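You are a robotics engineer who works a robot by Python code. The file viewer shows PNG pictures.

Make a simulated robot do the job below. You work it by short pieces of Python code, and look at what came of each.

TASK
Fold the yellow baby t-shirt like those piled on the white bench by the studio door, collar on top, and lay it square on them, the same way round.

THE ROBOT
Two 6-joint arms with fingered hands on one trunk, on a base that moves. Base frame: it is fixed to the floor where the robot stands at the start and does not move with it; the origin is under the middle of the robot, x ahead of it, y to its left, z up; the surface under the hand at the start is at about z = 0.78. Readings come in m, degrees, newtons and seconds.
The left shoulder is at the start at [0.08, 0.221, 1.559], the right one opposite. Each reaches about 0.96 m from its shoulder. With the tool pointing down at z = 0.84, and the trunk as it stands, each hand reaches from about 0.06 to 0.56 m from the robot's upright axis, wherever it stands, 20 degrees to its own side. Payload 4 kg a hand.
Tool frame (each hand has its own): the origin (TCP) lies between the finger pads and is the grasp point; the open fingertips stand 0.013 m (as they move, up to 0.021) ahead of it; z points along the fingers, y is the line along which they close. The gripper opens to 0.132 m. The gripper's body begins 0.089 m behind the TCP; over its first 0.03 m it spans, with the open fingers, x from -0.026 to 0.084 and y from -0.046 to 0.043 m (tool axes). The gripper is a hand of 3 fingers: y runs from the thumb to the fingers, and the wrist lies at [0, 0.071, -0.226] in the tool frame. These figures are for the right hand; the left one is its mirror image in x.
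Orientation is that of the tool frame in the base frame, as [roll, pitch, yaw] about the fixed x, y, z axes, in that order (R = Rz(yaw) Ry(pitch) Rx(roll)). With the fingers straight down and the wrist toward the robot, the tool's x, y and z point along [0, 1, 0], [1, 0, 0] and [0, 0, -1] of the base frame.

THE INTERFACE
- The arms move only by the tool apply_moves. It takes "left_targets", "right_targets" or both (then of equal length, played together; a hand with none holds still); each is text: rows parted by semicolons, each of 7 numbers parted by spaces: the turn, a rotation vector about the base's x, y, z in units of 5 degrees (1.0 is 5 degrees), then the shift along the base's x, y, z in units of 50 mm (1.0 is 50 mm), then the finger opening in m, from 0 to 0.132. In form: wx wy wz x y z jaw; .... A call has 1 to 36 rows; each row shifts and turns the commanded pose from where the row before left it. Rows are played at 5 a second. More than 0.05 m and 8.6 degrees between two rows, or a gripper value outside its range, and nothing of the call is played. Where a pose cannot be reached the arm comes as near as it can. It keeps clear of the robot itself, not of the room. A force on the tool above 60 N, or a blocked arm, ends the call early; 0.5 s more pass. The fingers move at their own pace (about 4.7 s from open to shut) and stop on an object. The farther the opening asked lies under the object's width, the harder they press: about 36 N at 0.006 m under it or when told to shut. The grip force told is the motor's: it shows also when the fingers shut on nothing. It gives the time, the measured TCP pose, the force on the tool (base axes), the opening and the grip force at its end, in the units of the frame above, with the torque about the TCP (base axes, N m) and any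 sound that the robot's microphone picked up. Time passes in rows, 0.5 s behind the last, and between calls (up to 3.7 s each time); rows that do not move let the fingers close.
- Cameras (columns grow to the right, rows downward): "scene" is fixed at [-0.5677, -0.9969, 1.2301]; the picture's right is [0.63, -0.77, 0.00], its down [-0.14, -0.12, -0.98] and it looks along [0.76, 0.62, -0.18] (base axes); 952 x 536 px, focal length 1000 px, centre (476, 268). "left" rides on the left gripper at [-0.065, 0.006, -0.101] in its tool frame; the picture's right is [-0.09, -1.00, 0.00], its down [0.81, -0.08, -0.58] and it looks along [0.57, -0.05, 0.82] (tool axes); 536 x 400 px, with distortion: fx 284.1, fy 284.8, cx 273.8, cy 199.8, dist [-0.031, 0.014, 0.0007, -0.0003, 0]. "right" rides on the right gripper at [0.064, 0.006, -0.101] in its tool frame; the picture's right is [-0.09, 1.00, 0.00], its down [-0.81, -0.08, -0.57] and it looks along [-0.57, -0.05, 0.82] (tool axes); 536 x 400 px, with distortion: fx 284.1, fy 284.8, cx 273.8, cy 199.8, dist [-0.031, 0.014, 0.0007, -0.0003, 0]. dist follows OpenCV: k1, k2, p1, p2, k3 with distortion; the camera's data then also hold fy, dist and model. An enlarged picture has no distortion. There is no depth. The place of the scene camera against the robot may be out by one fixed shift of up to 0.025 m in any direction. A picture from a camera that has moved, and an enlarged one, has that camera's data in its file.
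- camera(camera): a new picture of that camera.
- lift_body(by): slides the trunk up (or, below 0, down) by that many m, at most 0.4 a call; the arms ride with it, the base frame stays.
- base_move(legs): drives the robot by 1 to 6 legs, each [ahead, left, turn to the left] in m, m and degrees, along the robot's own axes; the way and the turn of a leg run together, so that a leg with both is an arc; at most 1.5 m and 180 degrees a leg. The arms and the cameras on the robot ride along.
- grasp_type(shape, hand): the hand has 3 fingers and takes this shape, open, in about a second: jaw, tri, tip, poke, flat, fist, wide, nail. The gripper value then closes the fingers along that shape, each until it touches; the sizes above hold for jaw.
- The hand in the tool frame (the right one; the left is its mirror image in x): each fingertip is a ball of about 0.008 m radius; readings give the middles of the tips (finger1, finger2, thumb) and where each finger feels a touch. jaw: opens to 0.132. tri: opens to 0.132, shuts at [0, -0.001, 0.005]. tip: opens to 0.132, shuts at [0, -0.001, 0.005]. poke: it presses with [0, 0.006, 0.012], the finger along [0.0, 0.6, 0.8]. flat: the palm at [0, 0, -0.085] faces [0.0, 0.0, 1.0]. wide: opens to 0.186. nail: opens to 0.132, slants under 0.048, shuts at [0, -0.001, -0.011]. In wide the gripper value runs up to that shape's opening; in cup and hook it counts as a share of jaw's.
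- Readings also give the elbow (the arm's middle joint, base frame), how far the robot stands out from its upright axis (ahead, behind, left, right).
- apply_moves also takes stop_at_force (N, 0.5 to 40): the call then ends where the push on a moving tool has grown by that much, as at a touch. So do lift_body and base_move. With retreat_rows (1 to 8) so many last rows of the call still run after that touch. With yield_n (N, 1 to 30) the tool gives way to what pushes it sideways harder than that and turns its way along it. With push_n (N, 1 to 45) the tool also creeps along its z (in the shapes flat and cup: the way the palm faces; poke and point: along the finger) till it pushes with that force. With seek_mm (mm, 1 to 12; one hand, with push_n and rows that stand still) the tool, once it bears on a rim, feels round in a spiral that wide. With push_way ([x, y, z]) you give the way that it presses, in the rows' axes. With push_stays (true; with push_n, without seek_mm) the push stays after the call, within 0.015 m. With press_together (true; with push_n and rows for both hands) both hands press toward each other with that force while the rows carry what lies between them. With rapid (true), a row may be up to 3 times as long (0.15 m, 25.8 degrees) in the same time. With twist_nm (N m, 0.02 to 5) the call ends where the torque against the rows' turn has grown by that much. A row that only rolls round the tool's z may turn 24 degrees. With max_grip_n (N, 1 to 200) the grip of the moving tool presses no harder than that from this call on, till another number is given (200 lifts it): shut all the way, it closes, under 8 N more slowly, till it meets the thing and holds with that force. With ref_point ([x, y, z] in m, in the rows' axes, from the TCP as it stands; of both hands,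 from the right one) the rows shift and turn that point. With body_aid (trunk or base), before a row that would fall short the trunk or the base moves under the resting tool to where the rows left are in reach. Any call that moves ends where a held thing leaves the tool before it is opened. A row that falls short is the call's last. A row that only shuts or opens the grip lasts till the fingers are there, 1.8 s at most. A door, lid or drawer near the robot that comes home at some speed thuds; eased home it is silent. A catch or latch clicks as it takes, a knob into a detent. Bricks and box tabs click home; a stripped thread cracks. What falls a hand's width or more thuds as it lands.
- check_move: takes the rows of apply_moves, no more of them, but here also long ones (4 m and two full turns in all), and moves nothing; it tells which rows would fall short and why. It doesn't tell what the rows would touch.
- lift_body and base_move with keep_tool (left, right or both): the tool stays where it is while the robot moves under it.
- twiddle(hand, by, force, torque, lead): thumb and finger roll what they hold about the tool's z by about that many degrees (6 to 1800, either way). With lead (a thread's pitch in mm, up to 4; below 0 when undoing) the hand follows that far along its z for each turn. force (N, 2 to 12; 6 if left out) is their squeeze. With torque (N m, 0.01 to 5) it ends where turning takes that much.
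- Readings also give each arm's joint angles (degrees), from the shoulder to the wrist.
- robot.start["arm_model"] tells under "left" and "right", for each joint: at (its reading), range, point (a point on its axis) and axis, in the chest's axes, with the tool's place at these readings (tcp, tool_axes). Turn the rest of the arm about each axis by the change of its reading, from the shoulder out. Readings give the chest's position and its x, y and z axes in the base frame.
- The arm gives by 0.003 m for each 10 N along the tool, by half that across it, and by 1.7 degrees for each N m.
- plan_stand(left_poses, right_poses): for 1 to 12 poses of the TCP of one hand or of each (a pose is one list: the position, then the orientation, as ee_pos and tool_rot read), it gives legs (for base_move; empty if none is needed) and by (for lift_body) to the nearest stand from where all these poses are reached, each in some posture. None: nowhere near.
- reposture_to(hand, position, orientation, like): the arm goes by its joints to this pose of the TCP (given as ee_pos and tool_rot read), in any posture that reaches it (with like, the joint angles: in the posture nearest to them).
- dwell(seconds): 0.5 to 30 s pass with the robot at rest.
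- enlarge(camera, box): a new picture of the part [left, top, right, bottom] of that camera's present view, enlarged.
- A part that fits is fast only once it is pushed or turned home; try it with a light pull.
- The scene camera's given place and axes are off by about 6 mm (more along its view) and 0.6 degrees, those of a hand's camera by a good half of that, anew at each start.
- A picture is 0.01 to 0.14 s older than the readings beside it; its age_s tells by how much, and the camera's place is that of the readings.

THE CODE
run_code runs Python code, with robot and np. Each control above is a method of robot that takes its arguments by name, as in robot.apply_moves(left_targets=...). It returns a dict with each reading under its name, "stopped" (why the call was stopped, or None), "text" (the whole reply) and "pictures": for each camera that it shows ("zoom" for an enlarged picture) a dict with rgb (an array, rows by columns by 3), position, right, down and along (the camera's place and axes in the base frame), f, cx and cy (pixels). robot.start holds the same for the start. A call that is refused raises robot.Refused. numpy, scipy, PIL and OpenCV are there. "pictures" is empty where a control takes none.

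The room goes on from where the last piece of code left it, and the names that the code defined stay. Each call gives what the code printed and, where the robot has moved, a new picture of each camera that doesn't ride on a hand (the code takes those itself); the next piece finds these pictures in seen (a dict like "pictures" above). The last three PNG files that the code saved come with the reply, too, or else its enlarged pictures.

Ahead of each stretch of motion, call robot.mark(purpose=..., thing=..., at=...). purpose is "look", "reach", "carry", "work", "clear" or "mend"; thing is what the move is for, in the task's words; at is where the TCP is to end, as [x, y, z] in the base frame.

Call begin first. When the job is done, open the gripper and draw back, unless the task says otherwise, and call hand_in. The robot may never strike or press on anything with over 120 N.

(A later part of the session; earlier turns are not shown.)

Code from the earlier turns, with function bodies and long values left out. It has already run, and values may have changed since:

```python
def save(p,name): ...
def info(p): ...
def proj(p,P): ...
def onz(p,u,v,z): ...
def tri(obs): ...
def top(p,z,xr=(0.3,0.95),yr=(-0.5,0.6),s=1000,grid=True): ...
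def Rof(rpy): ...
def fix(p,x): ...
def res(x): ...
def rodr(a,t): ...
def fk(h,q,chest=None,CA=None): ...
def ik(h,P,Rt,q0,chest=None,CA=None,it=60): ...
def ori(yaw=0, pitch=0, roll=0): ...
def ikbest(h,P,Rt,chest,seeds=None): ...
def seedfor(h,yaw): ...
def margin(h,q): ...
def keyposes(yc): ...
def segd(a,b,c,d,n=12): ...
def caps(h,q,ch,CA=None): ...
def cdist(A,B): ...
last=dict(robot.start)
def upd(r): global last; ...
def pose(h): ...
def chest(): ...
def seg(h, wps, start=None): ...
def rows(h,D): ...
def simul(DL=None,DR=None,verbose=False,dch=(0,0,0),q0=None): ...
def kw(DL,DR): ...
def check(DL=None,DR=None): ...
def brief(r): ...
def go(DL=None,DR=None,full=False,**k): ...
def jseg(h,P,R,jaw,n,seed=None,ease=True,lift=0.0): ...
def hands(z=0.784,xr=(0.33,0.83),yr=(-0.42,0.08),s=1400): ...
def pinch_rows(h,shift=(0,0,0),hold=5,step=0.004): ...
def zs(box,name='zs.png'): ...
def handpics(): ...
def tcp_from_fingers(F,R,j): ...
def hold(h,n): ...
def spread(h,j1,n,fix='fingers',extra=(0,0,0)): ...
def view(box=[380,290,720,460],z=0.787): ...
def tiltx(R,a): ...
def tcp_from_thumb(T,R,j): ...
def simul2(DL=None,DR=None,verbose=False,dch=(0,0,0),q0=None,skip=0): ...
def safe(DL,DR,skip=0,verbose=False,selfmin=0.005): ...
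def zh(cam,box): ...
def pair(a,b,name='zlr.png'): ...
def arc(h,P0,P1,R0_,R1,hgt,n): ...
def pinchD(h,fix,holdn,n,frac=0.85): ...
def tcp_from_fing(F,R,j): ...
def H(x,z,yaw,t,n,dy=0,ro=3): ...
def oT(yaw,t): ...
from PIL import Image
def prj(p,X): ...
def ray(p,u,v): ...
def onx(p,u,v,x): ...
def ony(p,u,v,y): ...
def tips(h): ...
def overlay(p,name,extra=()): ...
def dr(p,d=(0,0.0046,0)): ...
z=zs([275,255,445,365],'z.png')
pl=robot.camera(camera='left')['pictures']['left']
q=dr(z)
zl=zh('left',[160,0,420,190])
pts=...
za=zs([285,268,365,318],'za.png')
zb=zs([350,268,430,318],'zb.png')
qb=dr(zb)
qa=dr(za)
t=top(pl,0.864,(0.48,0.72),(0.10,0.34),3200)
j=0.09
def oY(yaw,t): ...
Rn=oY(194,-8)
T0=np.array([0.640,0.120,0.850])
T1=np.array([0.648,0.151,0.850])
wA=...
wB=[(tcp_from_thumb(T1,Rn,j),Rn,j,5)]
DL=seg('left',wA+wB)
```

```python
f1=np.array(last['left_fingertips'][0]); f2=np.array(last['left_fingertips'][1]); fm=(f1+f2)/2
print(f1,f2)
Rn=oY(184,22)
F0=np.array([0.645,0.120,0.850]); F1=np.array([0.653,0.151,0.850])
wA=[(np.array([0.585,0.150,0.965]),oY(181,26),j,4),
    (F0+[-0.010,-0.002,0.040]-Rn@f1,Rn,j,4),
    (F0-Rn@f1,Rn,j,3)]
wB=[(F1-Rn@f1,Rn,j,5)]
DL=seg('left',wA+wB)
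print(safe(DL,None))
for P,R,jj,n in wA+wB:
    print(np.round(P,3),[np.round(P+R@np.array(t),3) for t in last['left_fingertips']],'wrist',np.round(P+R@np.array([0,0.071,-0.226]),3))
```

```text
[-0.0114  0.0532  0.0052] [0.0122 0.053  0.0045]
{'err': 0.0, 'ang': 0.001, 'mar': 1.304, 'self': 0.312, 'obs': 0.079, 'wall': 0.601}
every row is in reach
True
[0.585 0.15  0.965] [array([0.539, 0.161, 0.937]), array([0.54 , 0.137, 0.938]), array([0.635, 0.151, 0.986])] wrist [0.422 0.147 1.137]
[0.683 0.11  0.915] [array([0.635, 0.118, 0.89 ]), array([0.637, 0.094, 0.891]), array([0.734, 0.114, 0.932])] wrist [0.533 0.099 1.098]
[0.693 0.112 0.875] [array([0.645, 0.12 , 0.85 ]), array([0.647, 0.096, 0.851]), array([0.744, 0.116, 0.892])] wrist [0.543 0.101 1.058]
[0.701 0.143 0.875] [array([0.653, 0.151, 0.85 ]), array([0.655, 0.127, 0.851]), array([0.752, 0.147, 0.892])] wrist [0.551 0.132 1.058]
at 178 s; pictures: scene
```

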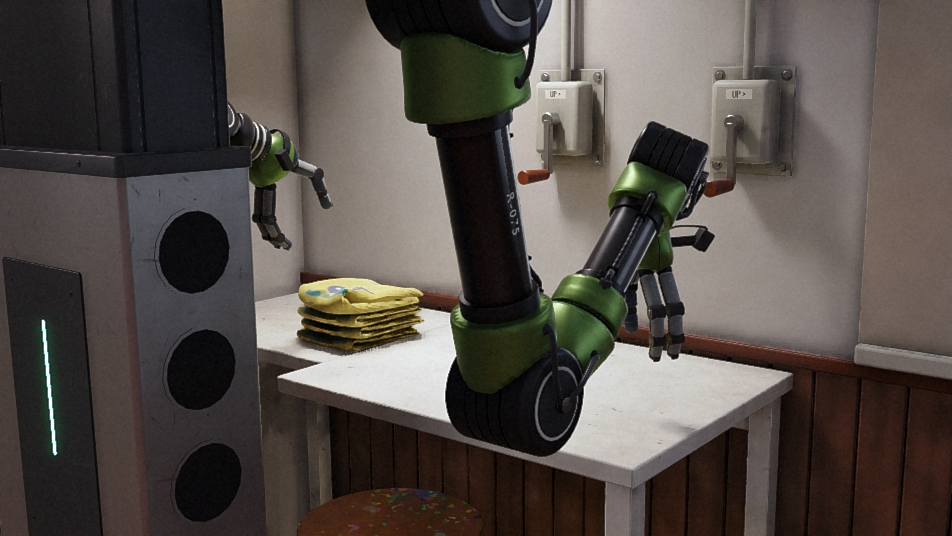

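```python
Rn=oY(184,25)
wA=[(np.array([0.585,0.155,0.962]),oY(181,28),j,4),
    (F0+[-0.010,-0.001,0.040]-Rn@f1,Rn,j,4),
    (F0-Rn@f1,Rn,j,3)]
DL=seg('left',wA)
ok=safe(DL,None)
if ok:
    robot.mark(purpose='reach',thing='yellow t-shirt on the pile (side of its collar end, to square it)',at=[float(v) for v in wA[-1][0]])
    r=go(DL,None)
    z=zs([290,255,450,355],'z.png')
    pl=robot.camera(camera='left')['pictures']['left']
    Image.fromarray(pl['rgb']).resize((1072,800)).save('l.png')
    t=top(pl,0.852,(0.52,0.76),(0.04,0.28),3200); Image.fromarray(t).save('t.png')
    print(np.round(tips('left'),4))
```

```text
{'err': 0.0, 'ang': 0.001, 'mar': 1.98, 'self': 0.312, 'obs': 0.078, 'wall': 0.583}
every row is in reach
stopped: None clock 181.0
  left [0.692, 0.1118, 0.8772] [-155.1, -0.1, -86.2] F [0.3, 0.3, 1.1] w 0.0896 grip 0.0 q [14.0, 15.8, 0.0, 99.3, 12.0, -51.0, 168.1]
  right [0.5007, -0.3953, 0.9001] [-176.8, -4.0, -38.2] F [0.0, -0.2, 0.9] w 0.0893 grip 0.1 q [-0.2, 5.5, 0.0, 126.0, 30.6, -97.5, 140.3]
[[0.6453 0.1201 0.8501]
 [0.6467 0.0965 0.8508]
 [0.7418 0.1155 0.8972]]
at 181 s; pictures: scene, z.png, l.png, t.png
```

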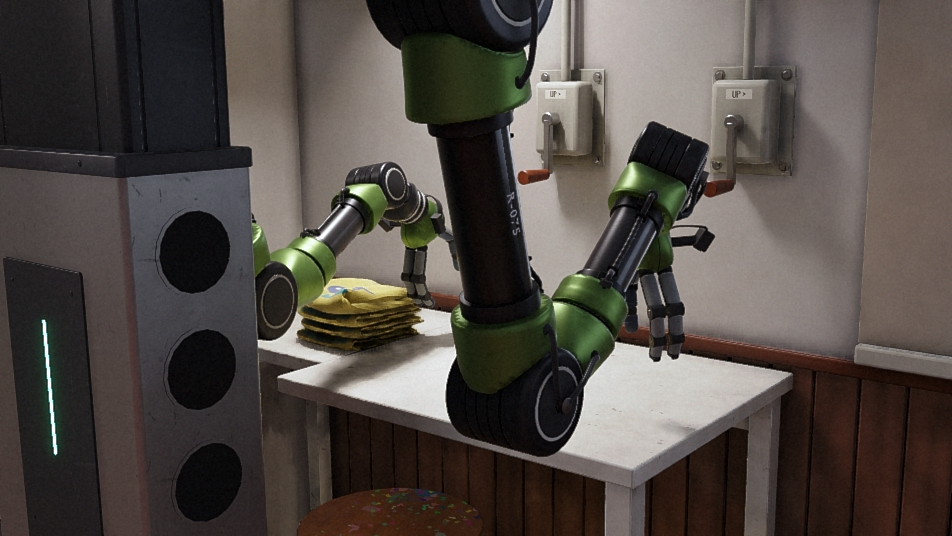

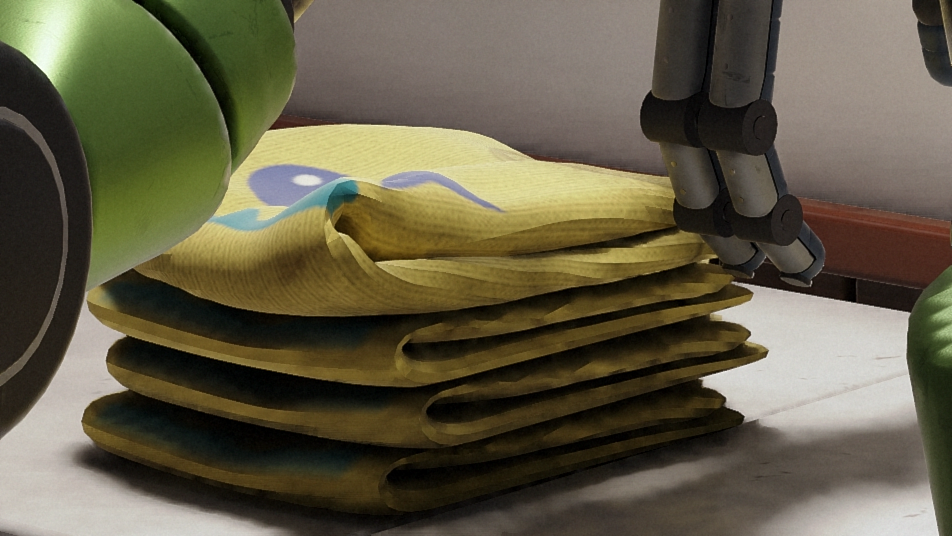

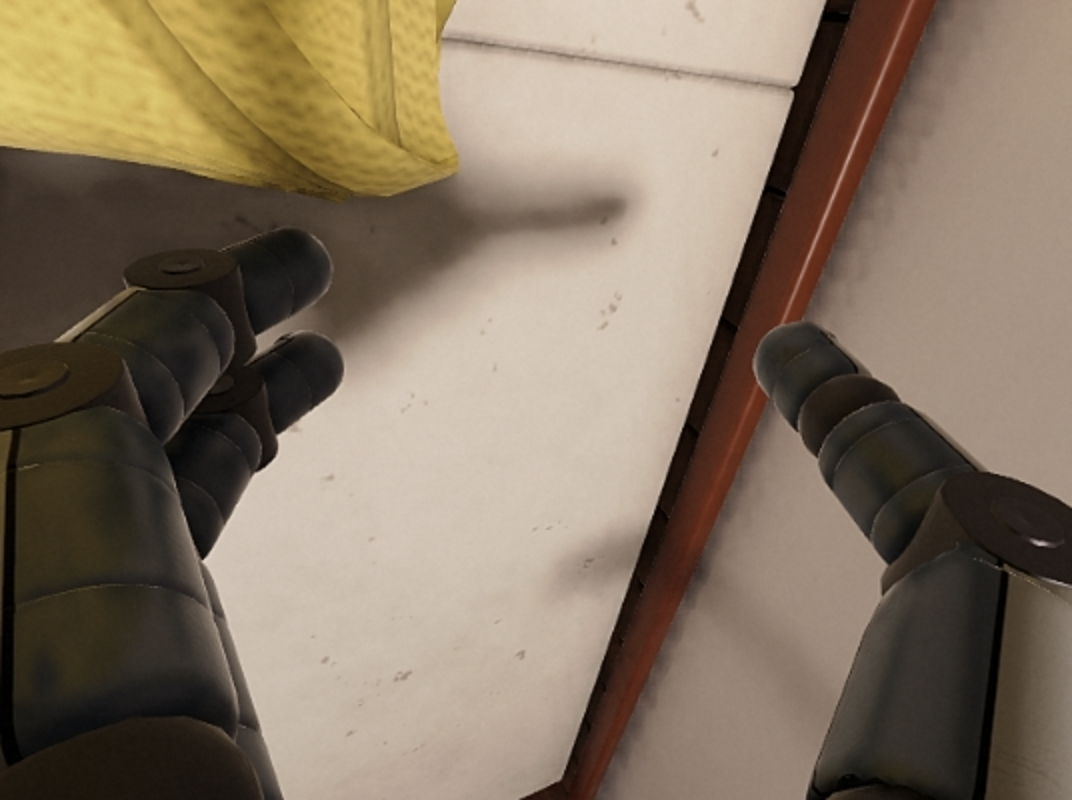

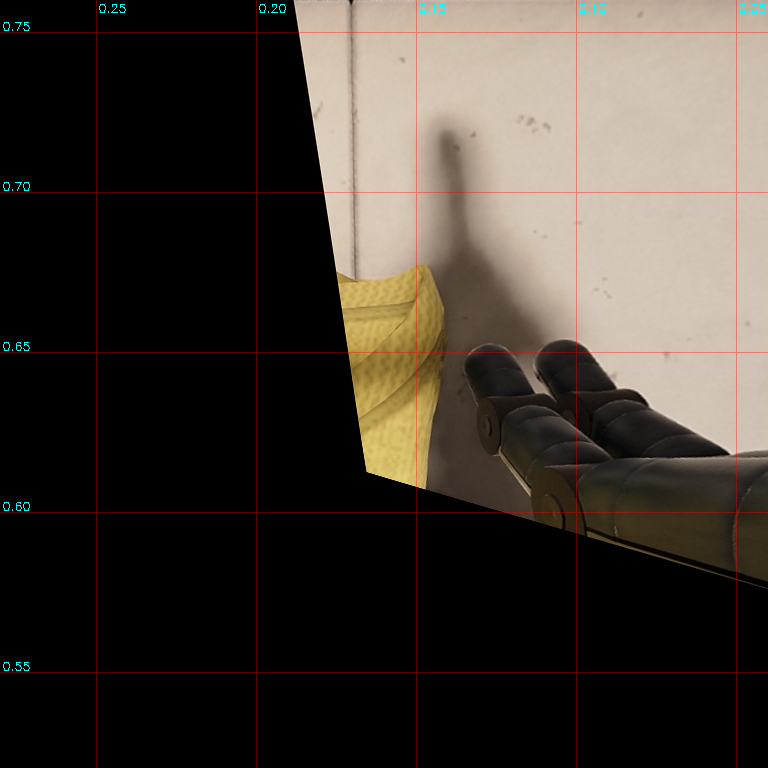

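```python
F1=np.array([0.653,0.148,0.850])
DL=seg('left',[(F1-Rn@f1,Rn,j,6)])
ok=safe(DL,None)
if ok:
    robot.mark(purpose='work',thing='yellow t-shirt on the pile (nudge it square)',at=[float(v) for v in F1-Rn@f1])
    r=go(DL,None)
    zprev=z
    z=zs([290,255,450,355],'z.png')
    pl=robot.camera(camera='left')['pictures']['left']
    Image.fromarray(pl['rgb']).resize((1072,800)).save('l.png')
    t=top(pl,0.852,(0.52,0.76),(0.04,0.28),3200); Image.fromarray(t).save('t.png')
    print(np.round(tips('left'),4))
```

```text
{'err': 0.0, 'ang': 0.0, 'mar': 4.279, 'self': 0.312, 'obs': 0.134, 'wall': 0.591}
every row is in reach
stopped: None clock 182.8
  left [0.7001, 0.1395, 0.8773] [-155.1, -0.2, -86.3] F [0.5, -0.6, 1.2] w 0.0896 grip 0.0 q [17.0, 18.0, 0.0, 96.1, 15.6, -50.7, 164.5]
  right [0.5008, -0.3953, 0.9] [-176.8, -4.0, -38.2] F [0.1, -0.2, 0.5] w 0.0893 grip 0.0 q [-0.2, 5.5, 0.0, 126.0, 30.6, -97.5, 140.3]
[[0.6534 0.1478 0.8501]
 [0.6548 0.1243 0.8509]
 [0.7499 0.1432 0.8973]]
at 183 s; pictures: scene, z.png, l.png, t.png
```

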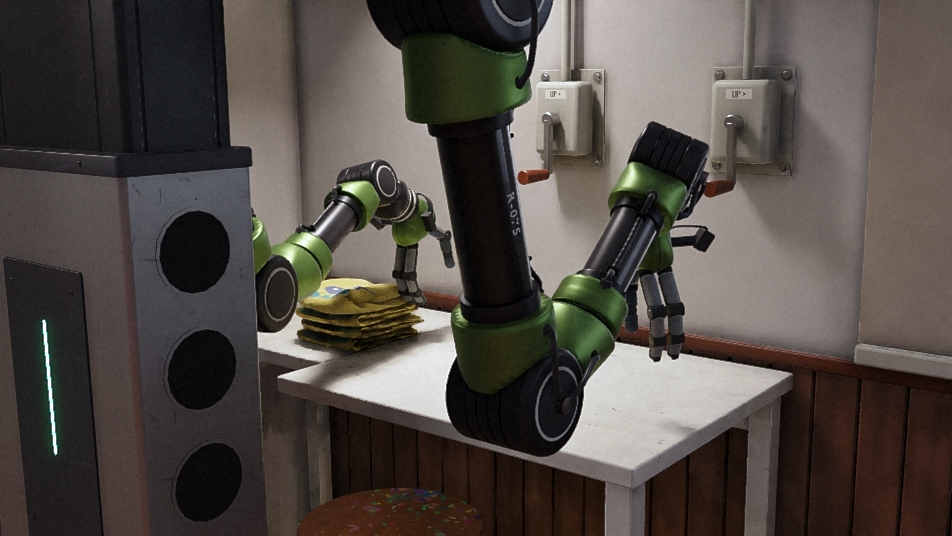

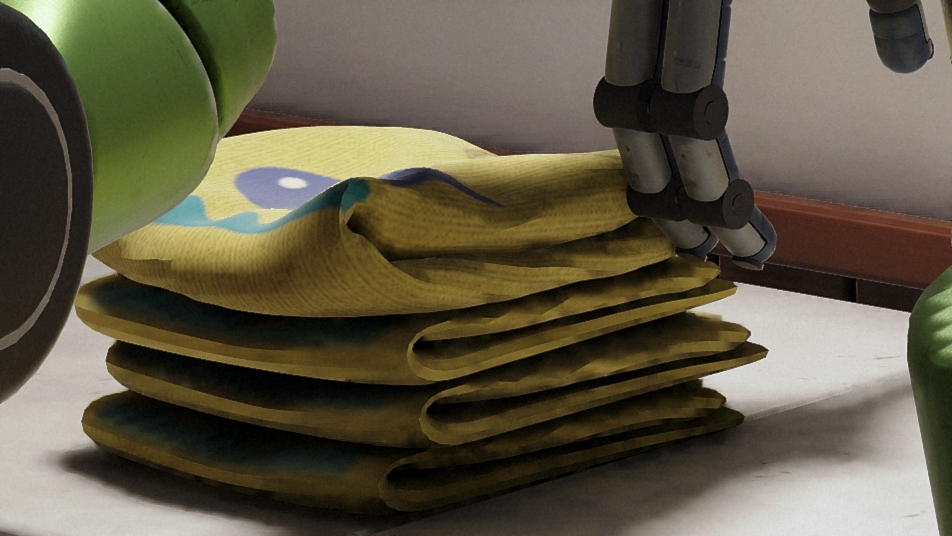

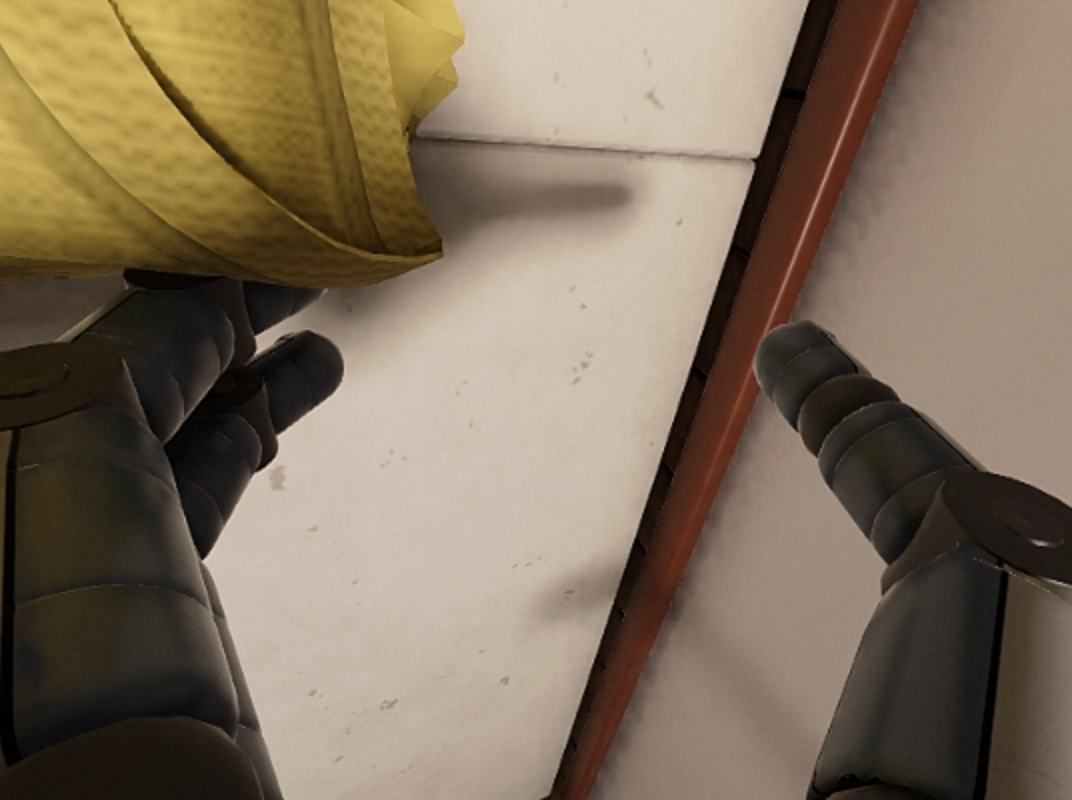

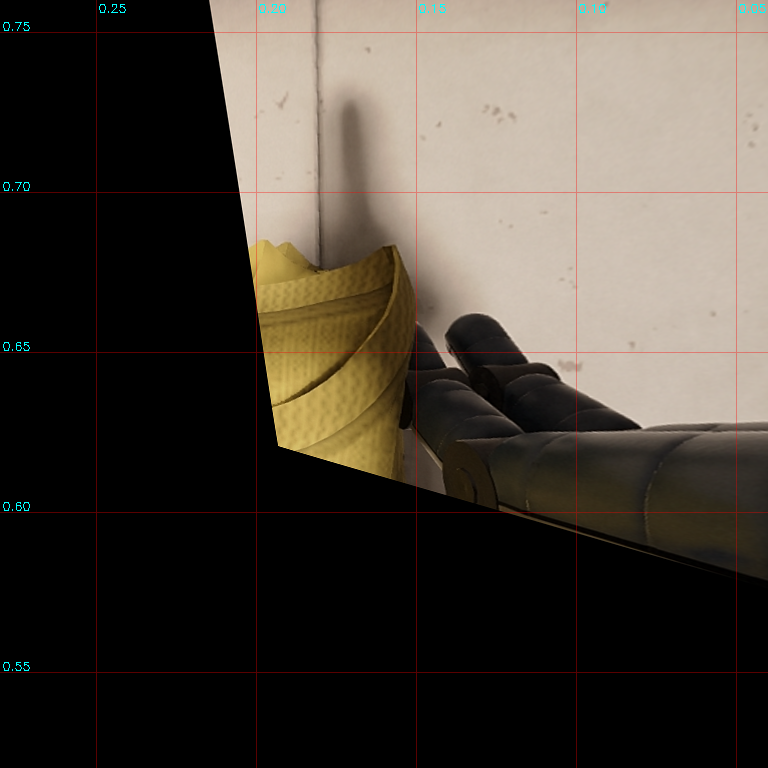

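```python
Rp=oY(182,25)
H=np.array([0.537,0.178,0.912])
wC=[(np.array([0.650,0.127,0.852])-Rn@f1,Rn,j,3),
    (np.array([0.625,0.128,0.895])-Rn@f1,Rn,j,3),
    (np.array([0.570,0.160,0.918])-Rp@fm,Rp,j,3),
    (H-Rp@fm,Rp,j,3)]
DL=seg('left',wC)
ok=safe(DL,None)
if ok:
    robot.mark(purpose='reach',thing='yellow t-shirt on the pile (its raised corner)',at=[float(v) for v in wC[-1][0]])
    r=go(DL,None)
    z=zs([280,245,440,355],'z.png')
    pl=robot.camera(camera='left')['pictures']['left']
    Image.fromarray(pl['rgb']).resize((1072,800)).save('l.png')
    t=top(pl,0.864,(0.48,0.72),(0.08,0.32),3200); Image.fromarray(t).save('t.png')
    print(np.round(tips('left'),4))
```

```text
{'err': 0.0, 'ang': 0.0, 'mar': 3.12, 'self': 0.312, 'obs': 0.132, 'wall': 0.59}
every row is in reach
stopped: None clock 185.6
  left [0.5829, 0.1804, 0.9389] [-154.6, 0.2, -87.6] F [0.3, 0.0, 1.1] w 0.0896 grip 0.0 q [28.4, 9.0, 0.0, 119.8, 25.4, -67.6, 158.2]
  right [0.5007, -0.3952, 0.9001] [-176.8, -4.0, -38.2] F [0.1, -0.1, 0.3] w 0.0893 grip 0.0 q [-0.2, 5.5, 0.0, 125.9, 30.6, -97.5, 140.3]
[[0.5366 0.19   0.9114]
 [0.5375 0.1664 0.9121]
 [0.6326 0.1828 0.9593]]
at 186 s; pictures: scene, z.png, l.png, t.png
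```

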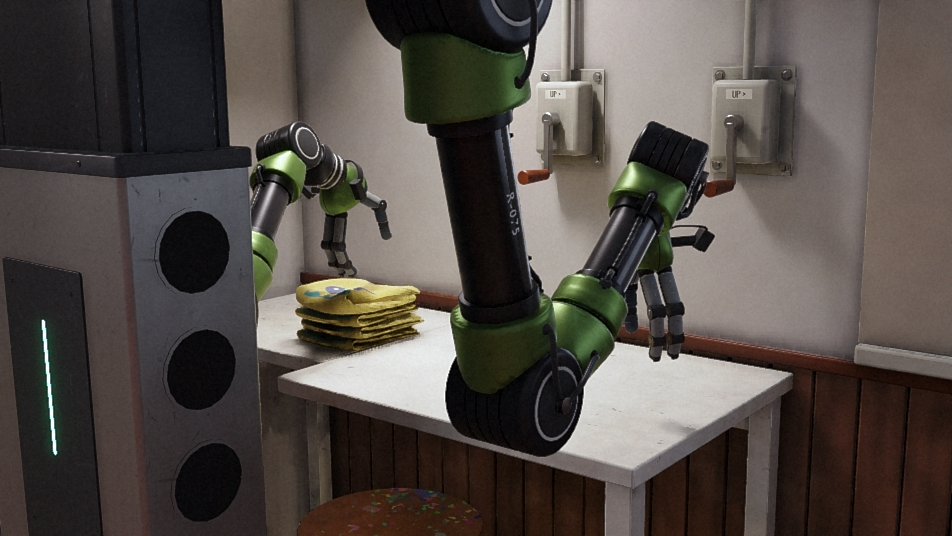

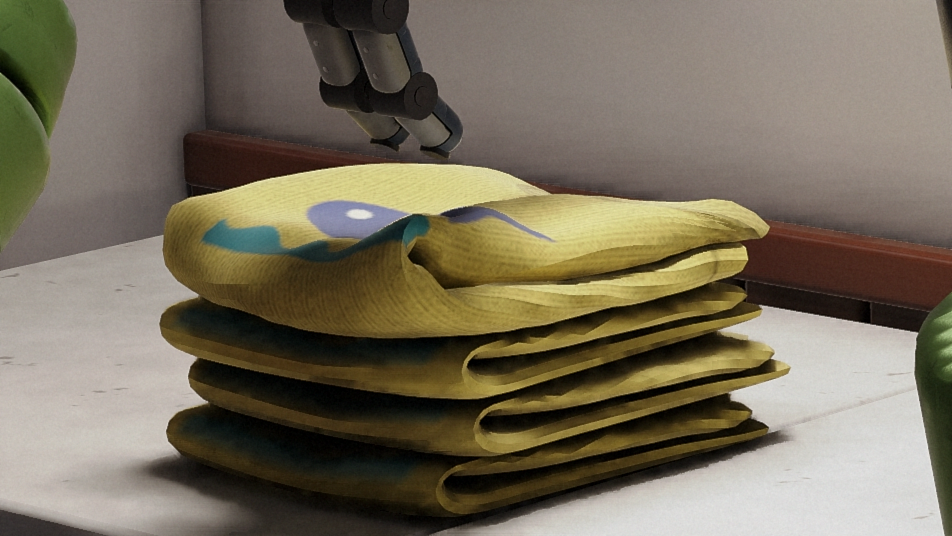

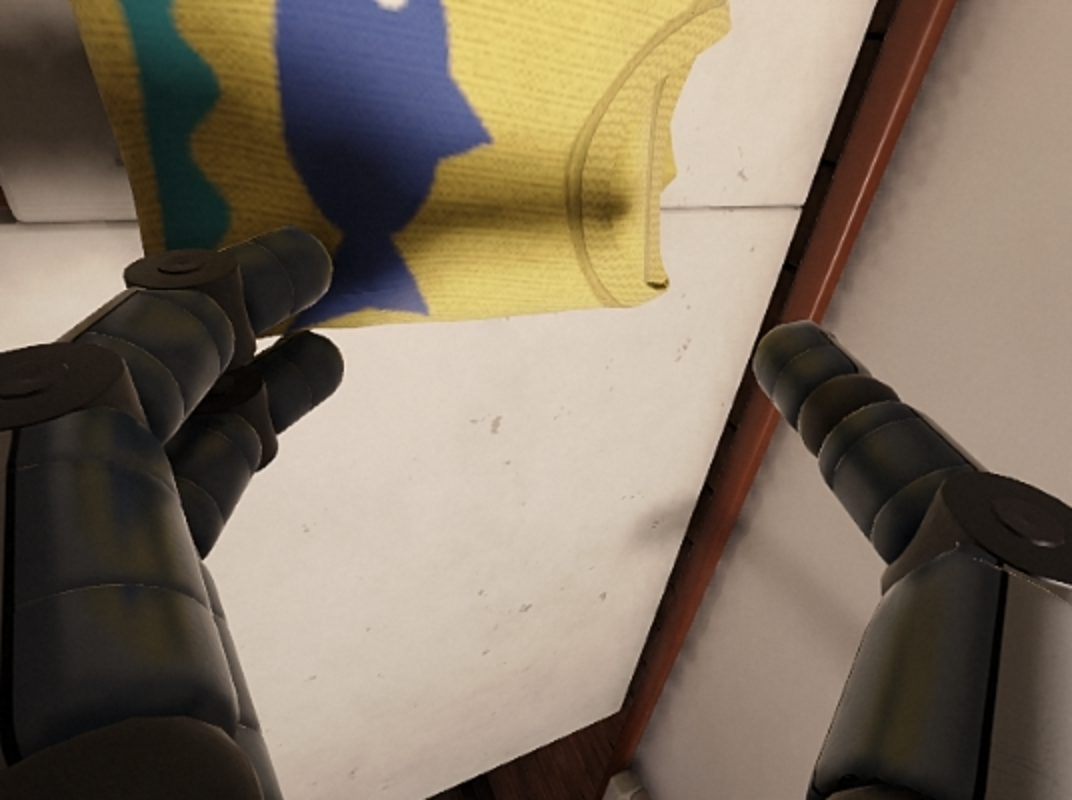

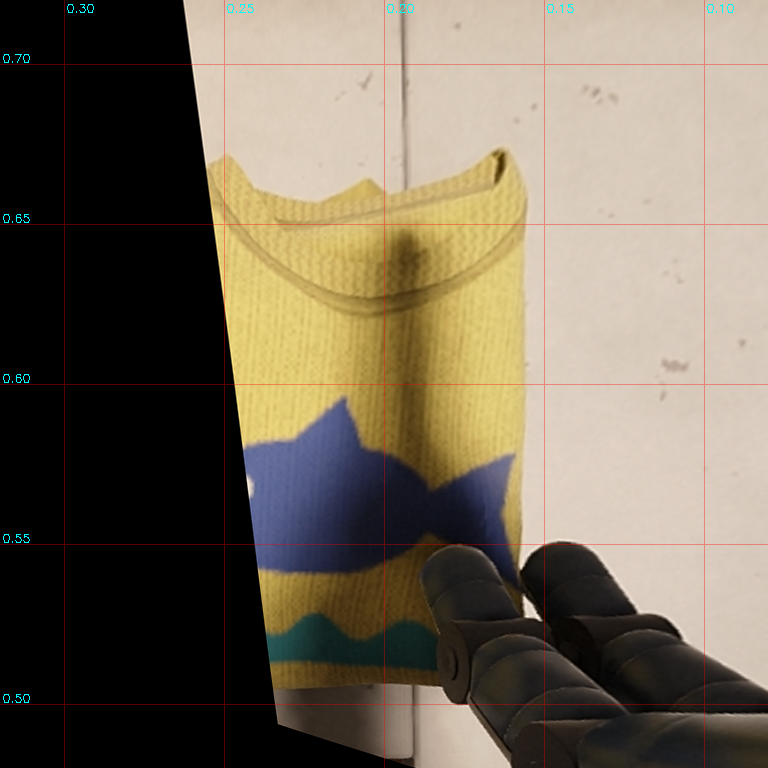

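```python
wD=[(np.array([0.534,0.178,0.892])-Rp@fm,Rp,j,2),
    (np.array([0.533,0.173,0.861])-Rp@fm,Rp,j,5)]
DL=seg('left',wD)
ok=safe(DL,None)
if ok:
    robot.mark(purpose='work',thing='yellow t-shirt on the pile (press its corner flat)',at=[float(v) for v in wD[-1][0]])
    r=go(DL,None)
    z=zs([280,245,440,355],'z.png')
    pl=robot.camera(camera='left')['pictures']['left']
    Image.fromarray(pl['rgb']).resize((1072,800)).save('l.png')
    print(np.round(tips('left'),4))
```

```text
{'err': 0.0, 'ang': 0.0, 'mar': 14.51, 'self': 0.312, 'obs': 0.137, 'wall': 0.472}
every row is in reach
stopped: None clock 187.6
  left [0.5791, 0.175, 0.8876] [-155.1, -0.2, -88.1] F [0.6, 0.7, 2.2] w 0.0896 grip 0.0 q [28.1, 4.8, 0.0, 115.6, 27.3, -60.9, 154.3]
  right [0.5007, -0.3953, 0.9001] [-176.8, -4.0, -38.2] F [0.1, -0.4, 0.4] w 0.0893 grip 0.0 q [-0.2, 5.5, 0.0, 125.9, 30.6, -97.5, 140.3]
[[0.5327 0.1848 0.8604]
 [0.5334 0.1612 0.8612]
 [0.629  0.1771 0.9076]]
at 188 s; pictures: scene, z.png, l.png
```

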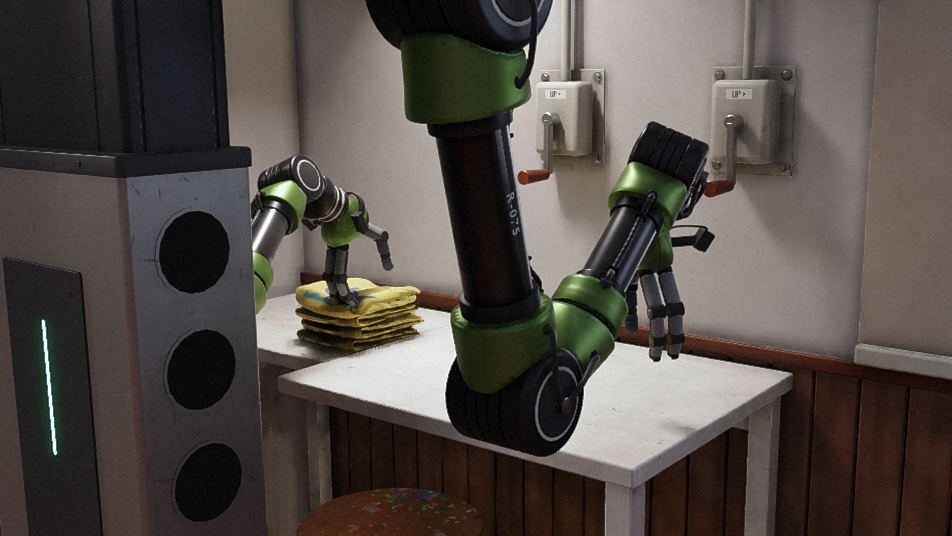

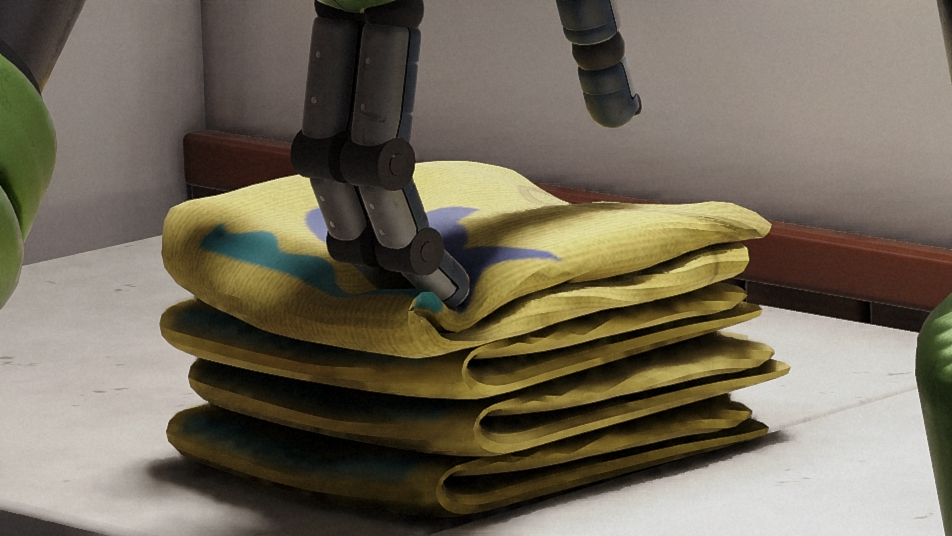

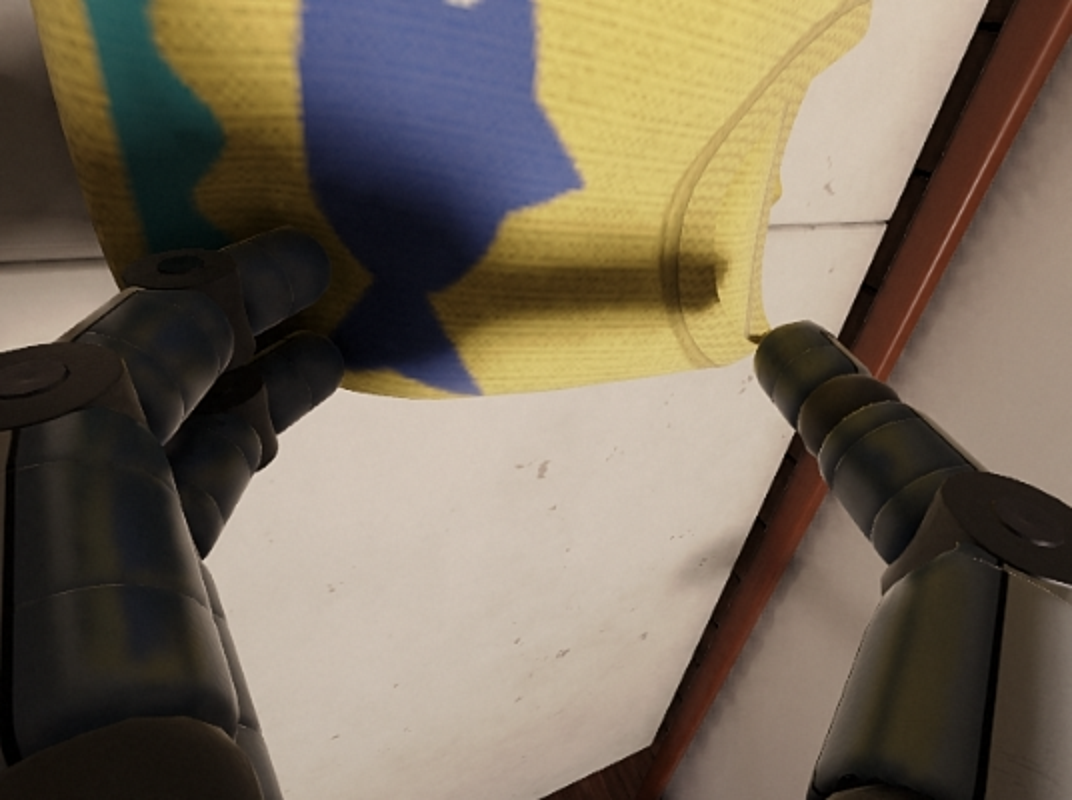

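```python
P,R=pose('left')
wE=[(P+[0,0,0.035],Rp,j,4),
    (np.array([0.550,0.200,0.985]),oY(181,26),j,4),
    (np.array([0.510,0.235,1.040]),oY(180,24),j,4)]
DL=seg('left',wE)
ok=safe(DL,None)
if ok:
    robot.mark(purpose='clear',thing='yellow t-shirt on the pile',at=[0.51,0.235,1.04])
    r=go(DL,None)
    z=zs([280,255,440,360],'z.png')
    pl=robot.camera(camera='left')['pictures']['left']
    Image.fromarray(pl['rgb']).resize((1072,800)).save('l.png')
    t=top(pl,0.862,(0.48,0.72),(0.10,0.34),3200); Image.fromarray(t).save('t.png')
```

```text
{'err': 0.0, 'ang': 0.0, 'mar': 12.915, 'self': 0.312, 'obs': 0.07, 'wall': 0.47}
every row is in reach
stopped: None clock 192.8
  left [0.5099, 0.235, 1.0402] [-156.2, -0.1, -90.0] F [0.5, 0.4, 0.5] w 0.0904 grip 0.0 q [42.1, 18.2, 0.0, 129.9, 37.0, -91.2, 159.3]
  right [0.5007, -0.3948, 0.9001] [-176.8, -4.0, -38.2] F [0.3, -0.2, 0.8] w 0.0893 grip 0.1 q [-0.2, 5.5, 0.0, 125.9, 30.6, -97.5, 140.3]
at 193 s; pictures: scene, z.png, l.png, t.png
```

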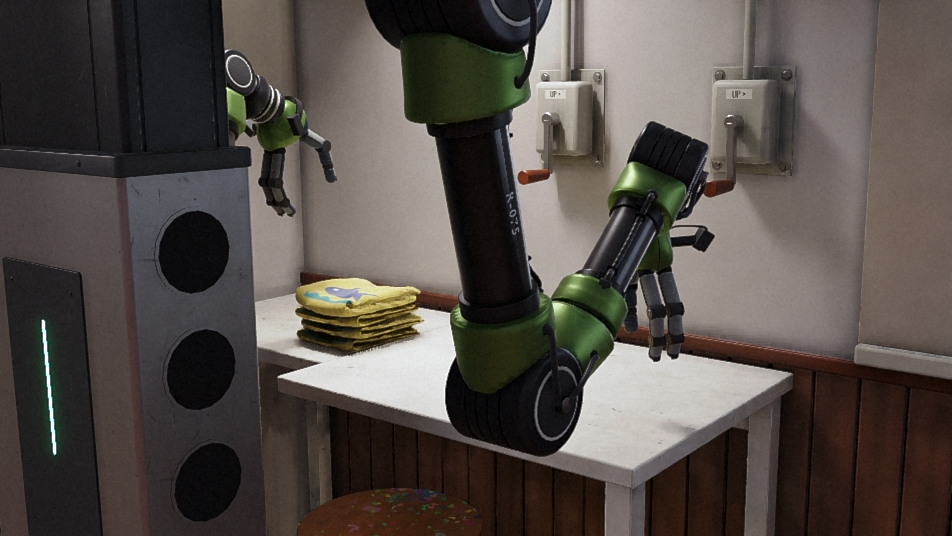

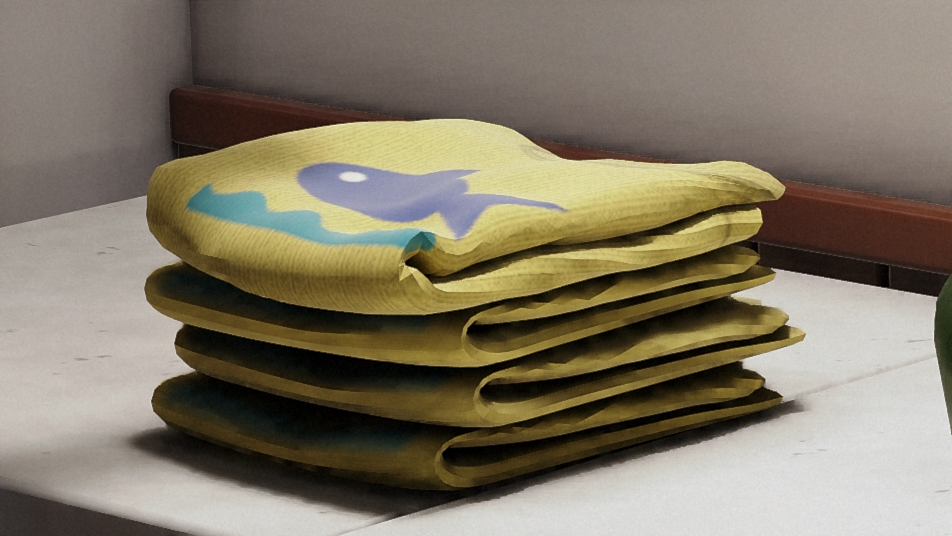

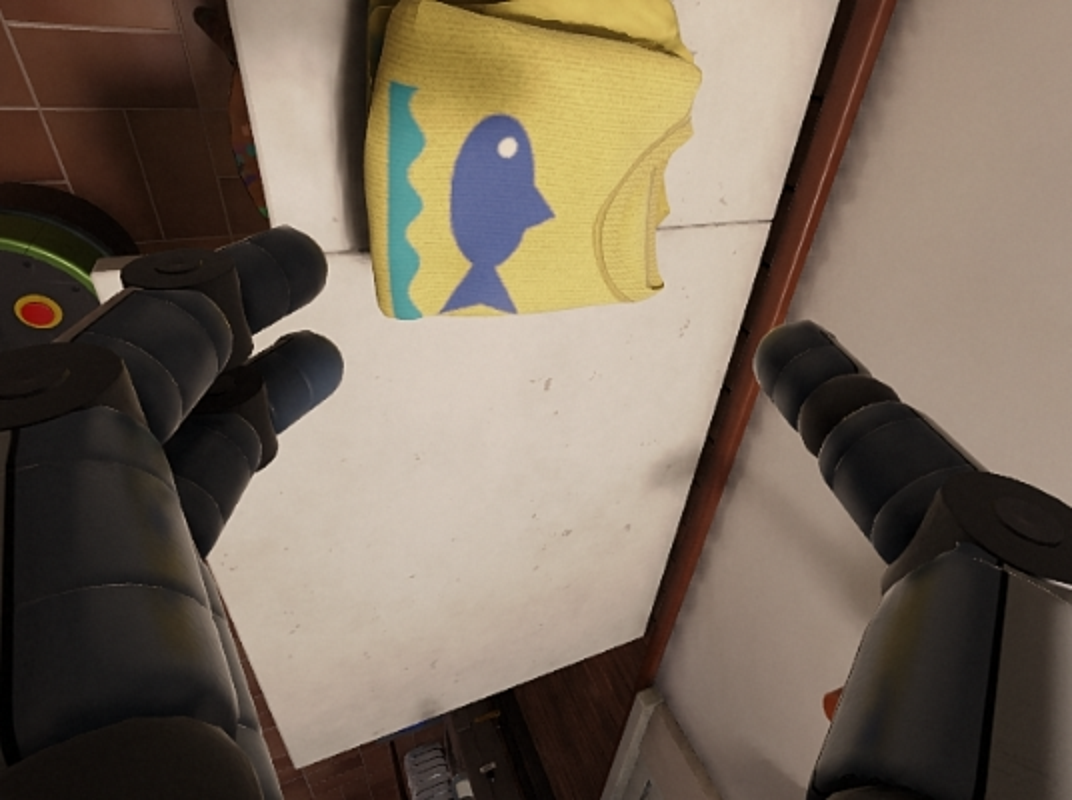

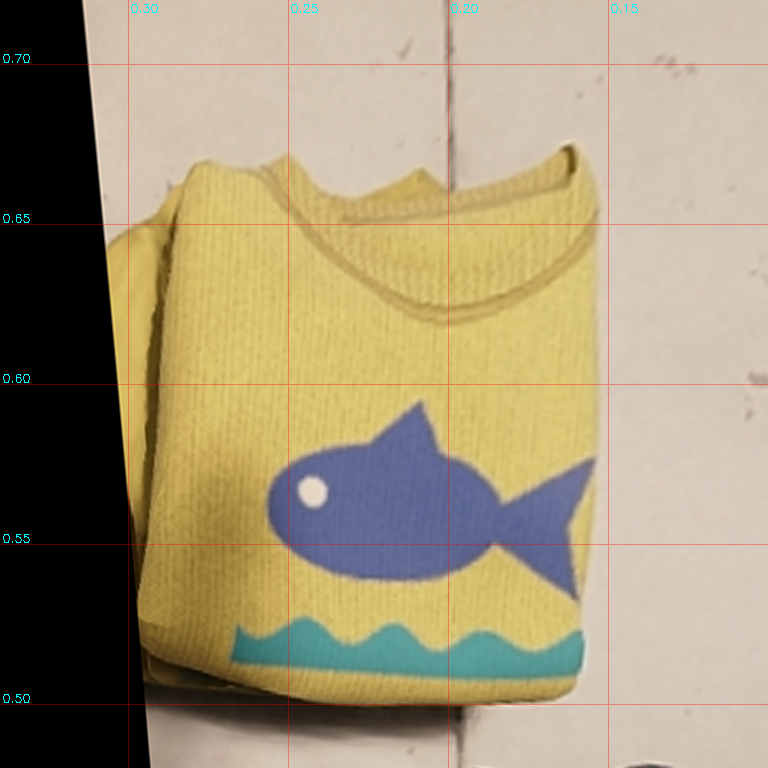

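```python
q=dr(z)
pts=dict(eye=((351,177),(507,147)),tealL_near=((187,207),(389,82)),tealL_far=((208,185),(418,88)),tealR=((405,252),(400,317)),fin=((478,171),(555,215)),
 tailtop=((568,210),(517,312)),tailbot=((458,238),(440,311)),neckL=((556,157),(692,135)),neckR=((785,192),(663,285)))
for n,(a,b) in pts.items():
    X,e=tri([(q,*a),(pl,b[0]/2,b[1]/2)]); print(n,np.round(X,3),round(float(e[0]),4))
for (u,v) in ((160,166),(250,142),(330,127),(400,121),(460,119),(510,130)):
    print((u,v),[np.round(ony(q,u,v,y),3) for y in (0.265,0.275,0.285)])
zl=zh('left',[170,0,380,170]); Image.fromarray(zl['rgb']).resize((1072,800)).save('zl.png')
za=zs([285,268,365,318],'za.png')
```

```text
eye [0.568 0.241 0.866] 0.0031
tealL_near [0.516 0.265 0.862] 0.0036
tealL_far [0.526 0.265 0.867] 0.0028
tealR [0.514 0.158 0.862] 0.0019
fin [0.595 0.209 0.867] 0.0028
tailtop [0.58  0.153 0.863] 0.0033
tailbot [0.536 0.158 0.862] 0.0029
neckL [0.676 0.248 0.856] 0.0007
neckR [0.687 0.154 0.851] 0.003
(160, 166) [array([0.51 , 0.265, 0.877]), array([0.519, 0.275, 0.875]), array([0.527, 0.285, 0.872])]
(250, 142) [array([0.549, 0.265, 0.879]), array([0.558, 0.275, 0.876]), array([0.567, 0.285, 0.874])]
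(330, 127) [array([0.585, 0.265, 0.878]), array([0.594, 0.275, 0.876]), array([0.603, 0.285, 0.873])]
(400, 121) [array([0.617, 0.265, 0.875]), array([0.627, 0.275, 0.873]), array([0.636, 0.285, 0.87 ])]
(460, 119) [array([0.645, 0.265, 0.872]), array([0.655, 0.275, 0.869]), array([0.665, 0.285, 0.866])]
(510, 130) [array([0.669, 0.265, 0.864]), array([0.679, 0.275, 0.861]), array([0.689, 0.285, 0.859])]
at 193 s; pictures: zl.png, za.png
```

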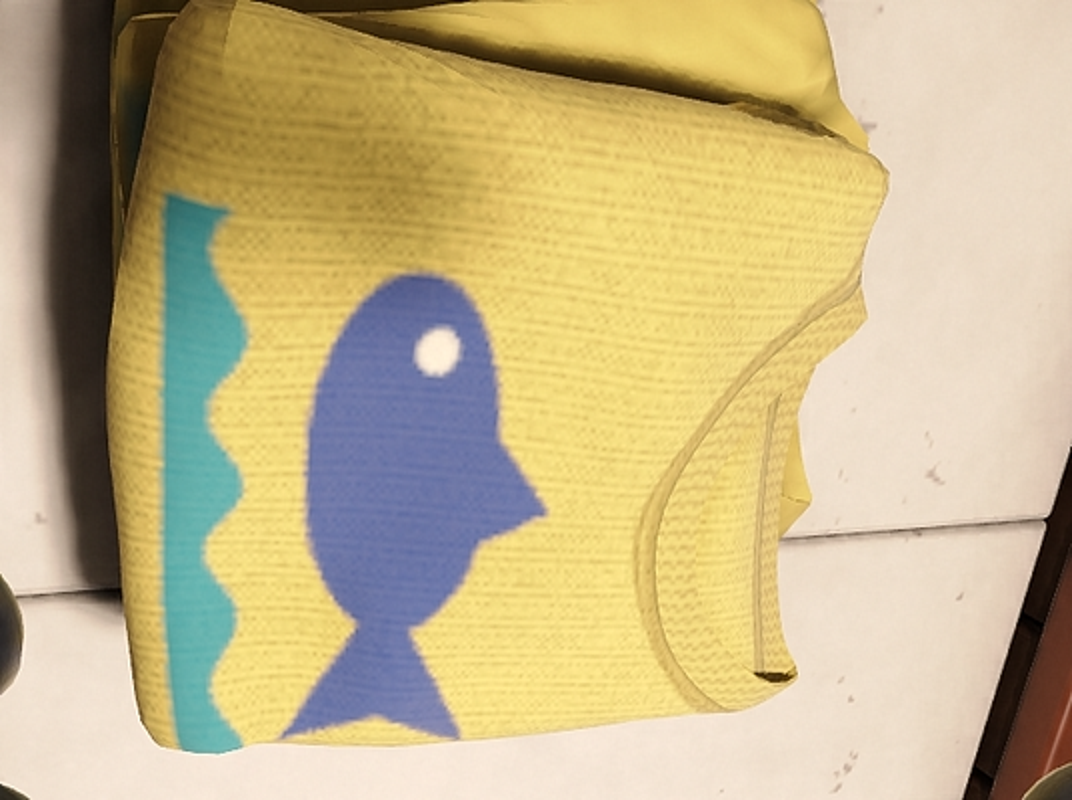

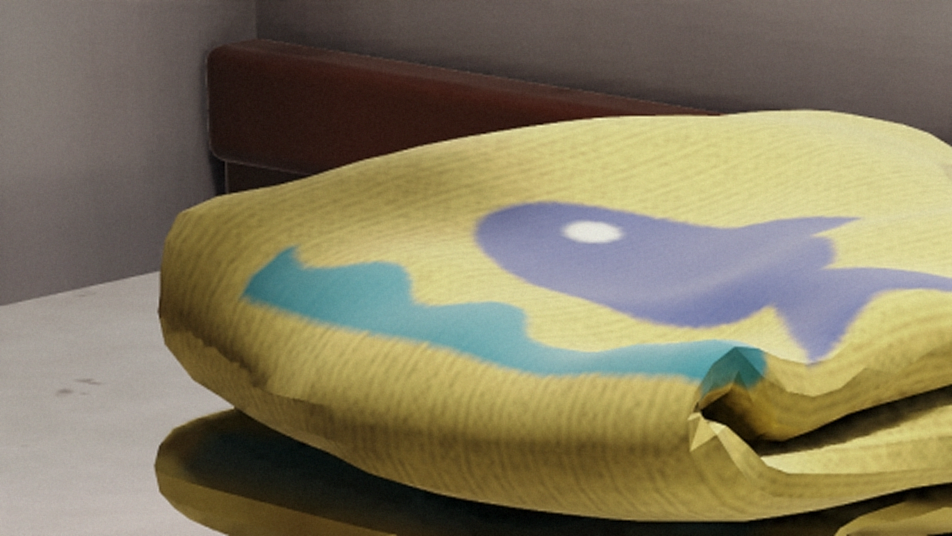

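```python
Rq=oY(176,3)
wF=[(np.array([0.555,0.255,0.965]),oY(178,15),j,4),
    (np.array([0.533,0.266,0.897])-Rq@fm,Rq,j,4)]
wG=[(np.array([0.533,0.271,0.860])-Rq@fm,Rq,j,6),(np.array([0.533,0.271,0.860])-Rq@fm,Rq,j,1)]
Pg=wG[-1][0]
wH=[(Pg+[0,0,0.04],Rq,j,4),
    (np.array([0.550,0.255,0.970]),oY(178,15),j,4),
    (np.array([0.500,0.235,1.040]),oY(180,26),j,4)]
DL=seg('left',wF+wG+wH)
print(safe(DL,None))
for P,R,jj,n in wF+wG:
    print(np.round(P,3),[np.round(P+R@np.array(t),3) for t in last['left_fingertips']],'wrist',np.round(P+R@np.array([0,0.071,-0.226]),3))
```

```text
{'err': 0.0, 'ang': 0.0, 'mar': 13.64, 'self': 0.312, 'obs': 0.058, 'wall': 0.553}
every row is in reach
True
[0.555 0.255 0.965] [array([0.505, 0.268, 0.946]), array([0.505, 0.245, 0.947]), array([0.608, 0.254, 0.976])] wrist [0.428 0.259 1.165]
[0.586 0.263 0.905] [array([0.534, 0.278, 0.897]), array([0.532, 0.254, 0.897]), array([0.639, 0.259, 0.905])] wrist [0.503 0.268 1.127]
[0.586 0.268 0.868] [array([0.534, 0.283, 0.86 ]), array([0.532, 0.259, 0.86 ]), array([0.639, 0.264, 0.868])] wrist [0.503 0.273 1.09 ]
[0.586 0.268 0.868] [array([0.534, 0.283, 0.86 ]), array([0.532, 0.259, 0.86 ]), array([0.639, 0.264, 0.868])] wrist [0.503 0.273 1.09 ]
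at 193 s; pictures: scene
```

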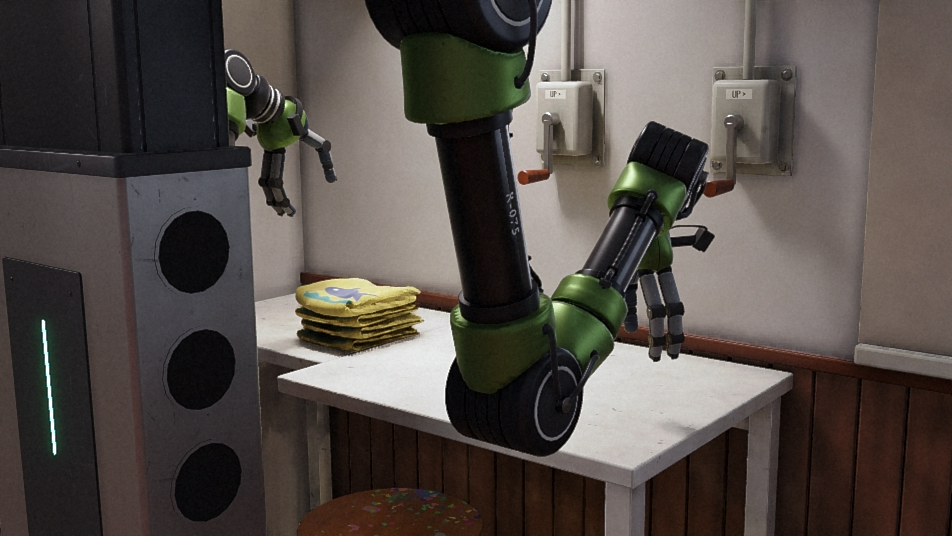

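```python
Rq=oY(176,0.5)
wF=[(np.array([0.553,0.255,0.965]),oY(178,13),j,4),
    (np.array([0.530,0.266,0.890])-Rq@fm,Rq,j,4)]
DL=seg('left',wF)
if safe(DL,None):
    robot.mark(purpose='reach',thing='yellow t-shirt on the pile (its puffed left side)',at=[float(v) for v in wF[-1][0]])
    r=go(DL,None)
    Pg=np.array([0.530,0.271,0.860])-Rq@fm
    robot.mark(purpose='work',thing='yellow t-shirt on the pile (press its left side flat)',at=[float(v) for v in Pg])
    r=go(seg('left',[(Pg,Rq,j,6)]),None,stop_at_force=5)
    z1=zs([280,255,440,360],'z1.png')
    print(np.round(tips('left'),4))
    P,R=pose('left')
    wH=[(P+[0,0,0.04],Rq,j,4),
        (np.array([0.550,0.255,0.970]),oY(178,14),j,4),
        (np.array([0.505,0.238,1.045]),oY(180,24),j,4)]
    DL=seg('left',wH)
    if safe(DL,None):
        robot.mark(purpose='clear',thing='yellow t-shirt on the pile',at=[0.505,0.238,1.045])
        r=go(DL,None)
        z=zs([280,255,440,360],'z.png')
        pl=robot.camera(camera='left')['pictures']['left']
        t=top(pl,0.862,(0.48,0.72),(0.10,0.34),3200); Image.fromarray(t).save('t.png')
```

```text
{'err': 0.0, 'ang': 0.0, 'mar': 14.415, 'self': 0.312, 'obs': 0.066, 'wall': 0.56}
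every row is in reach
stopped: None clock 195.0
  left [0.5829, 0.2629, 0.895] [-179.4, 0.1, -94.2] F [0.1, -0.3, 0.6] w 0.0904 grip 0.0 q [33.0, 26.1, 0.0, 95.7, 23.1, -87.5, 149.0]
  right [0.5006, -0.3949, 0.9002] [-176.8, -4.0, -38.2] F [0.0, -0.4, 1.1] w 0.0893 grip 0.1 q [-0.2, 5.4, 0.0, 126.0, 30.6, -97.6, 140.4]
stopped: None clock 196.9
  left [0.583, 0.2676, 0.8661] [-179.4, 0.1, -94.1] F [0.7, -0.5, 2.1] w 0.0904 grip 0.1 q [33.5, 24.7, 0.0, 92.6, 23.5, -83.6, 146.9]
  right [0.5007, -0.3951, 0.9001] [-176.8, -4.0, -38.2] F [-0.1, -0.4, 1.0] w 0.0893 grip 0.0 q [-0.2, 5.5, 0.0, 126.0, 30.6, -97.5, 140.3]
[[0.5308 0.2828 0.8604]
 [0.5293 0.2592 0.861 ]
 [0.6366 0.2642 0.8638]]
{'err': 0.0, 'ang': 0.0, 'mar': 12.661, 'self': 0.312, 'obs': 0.062, 'wall': 0.561}
every row is in reach
stopped: None clock 199.9
  left [0.5055, 0.2381, 1.0444] [-156.3, -0.2, -89.8] F [0.4, 0.2, 0.4] w 0.0904 grip 0.1 q [42.9, 18.7, 0.0, 130.2, 37.5, -92.2, 159.7]
  right [0.5007, -0.395, 0.9001] [-176.8, -4.0, -38.2] F [0.5, -0.2, 1.0] w 0.0893 grip 0.1 q [-0.2, 5.5, 0.0, 125.9, 30.6, -97.5, 140.3]
at 200 s; pictures: scene, z1.png, z.png, t.png
```

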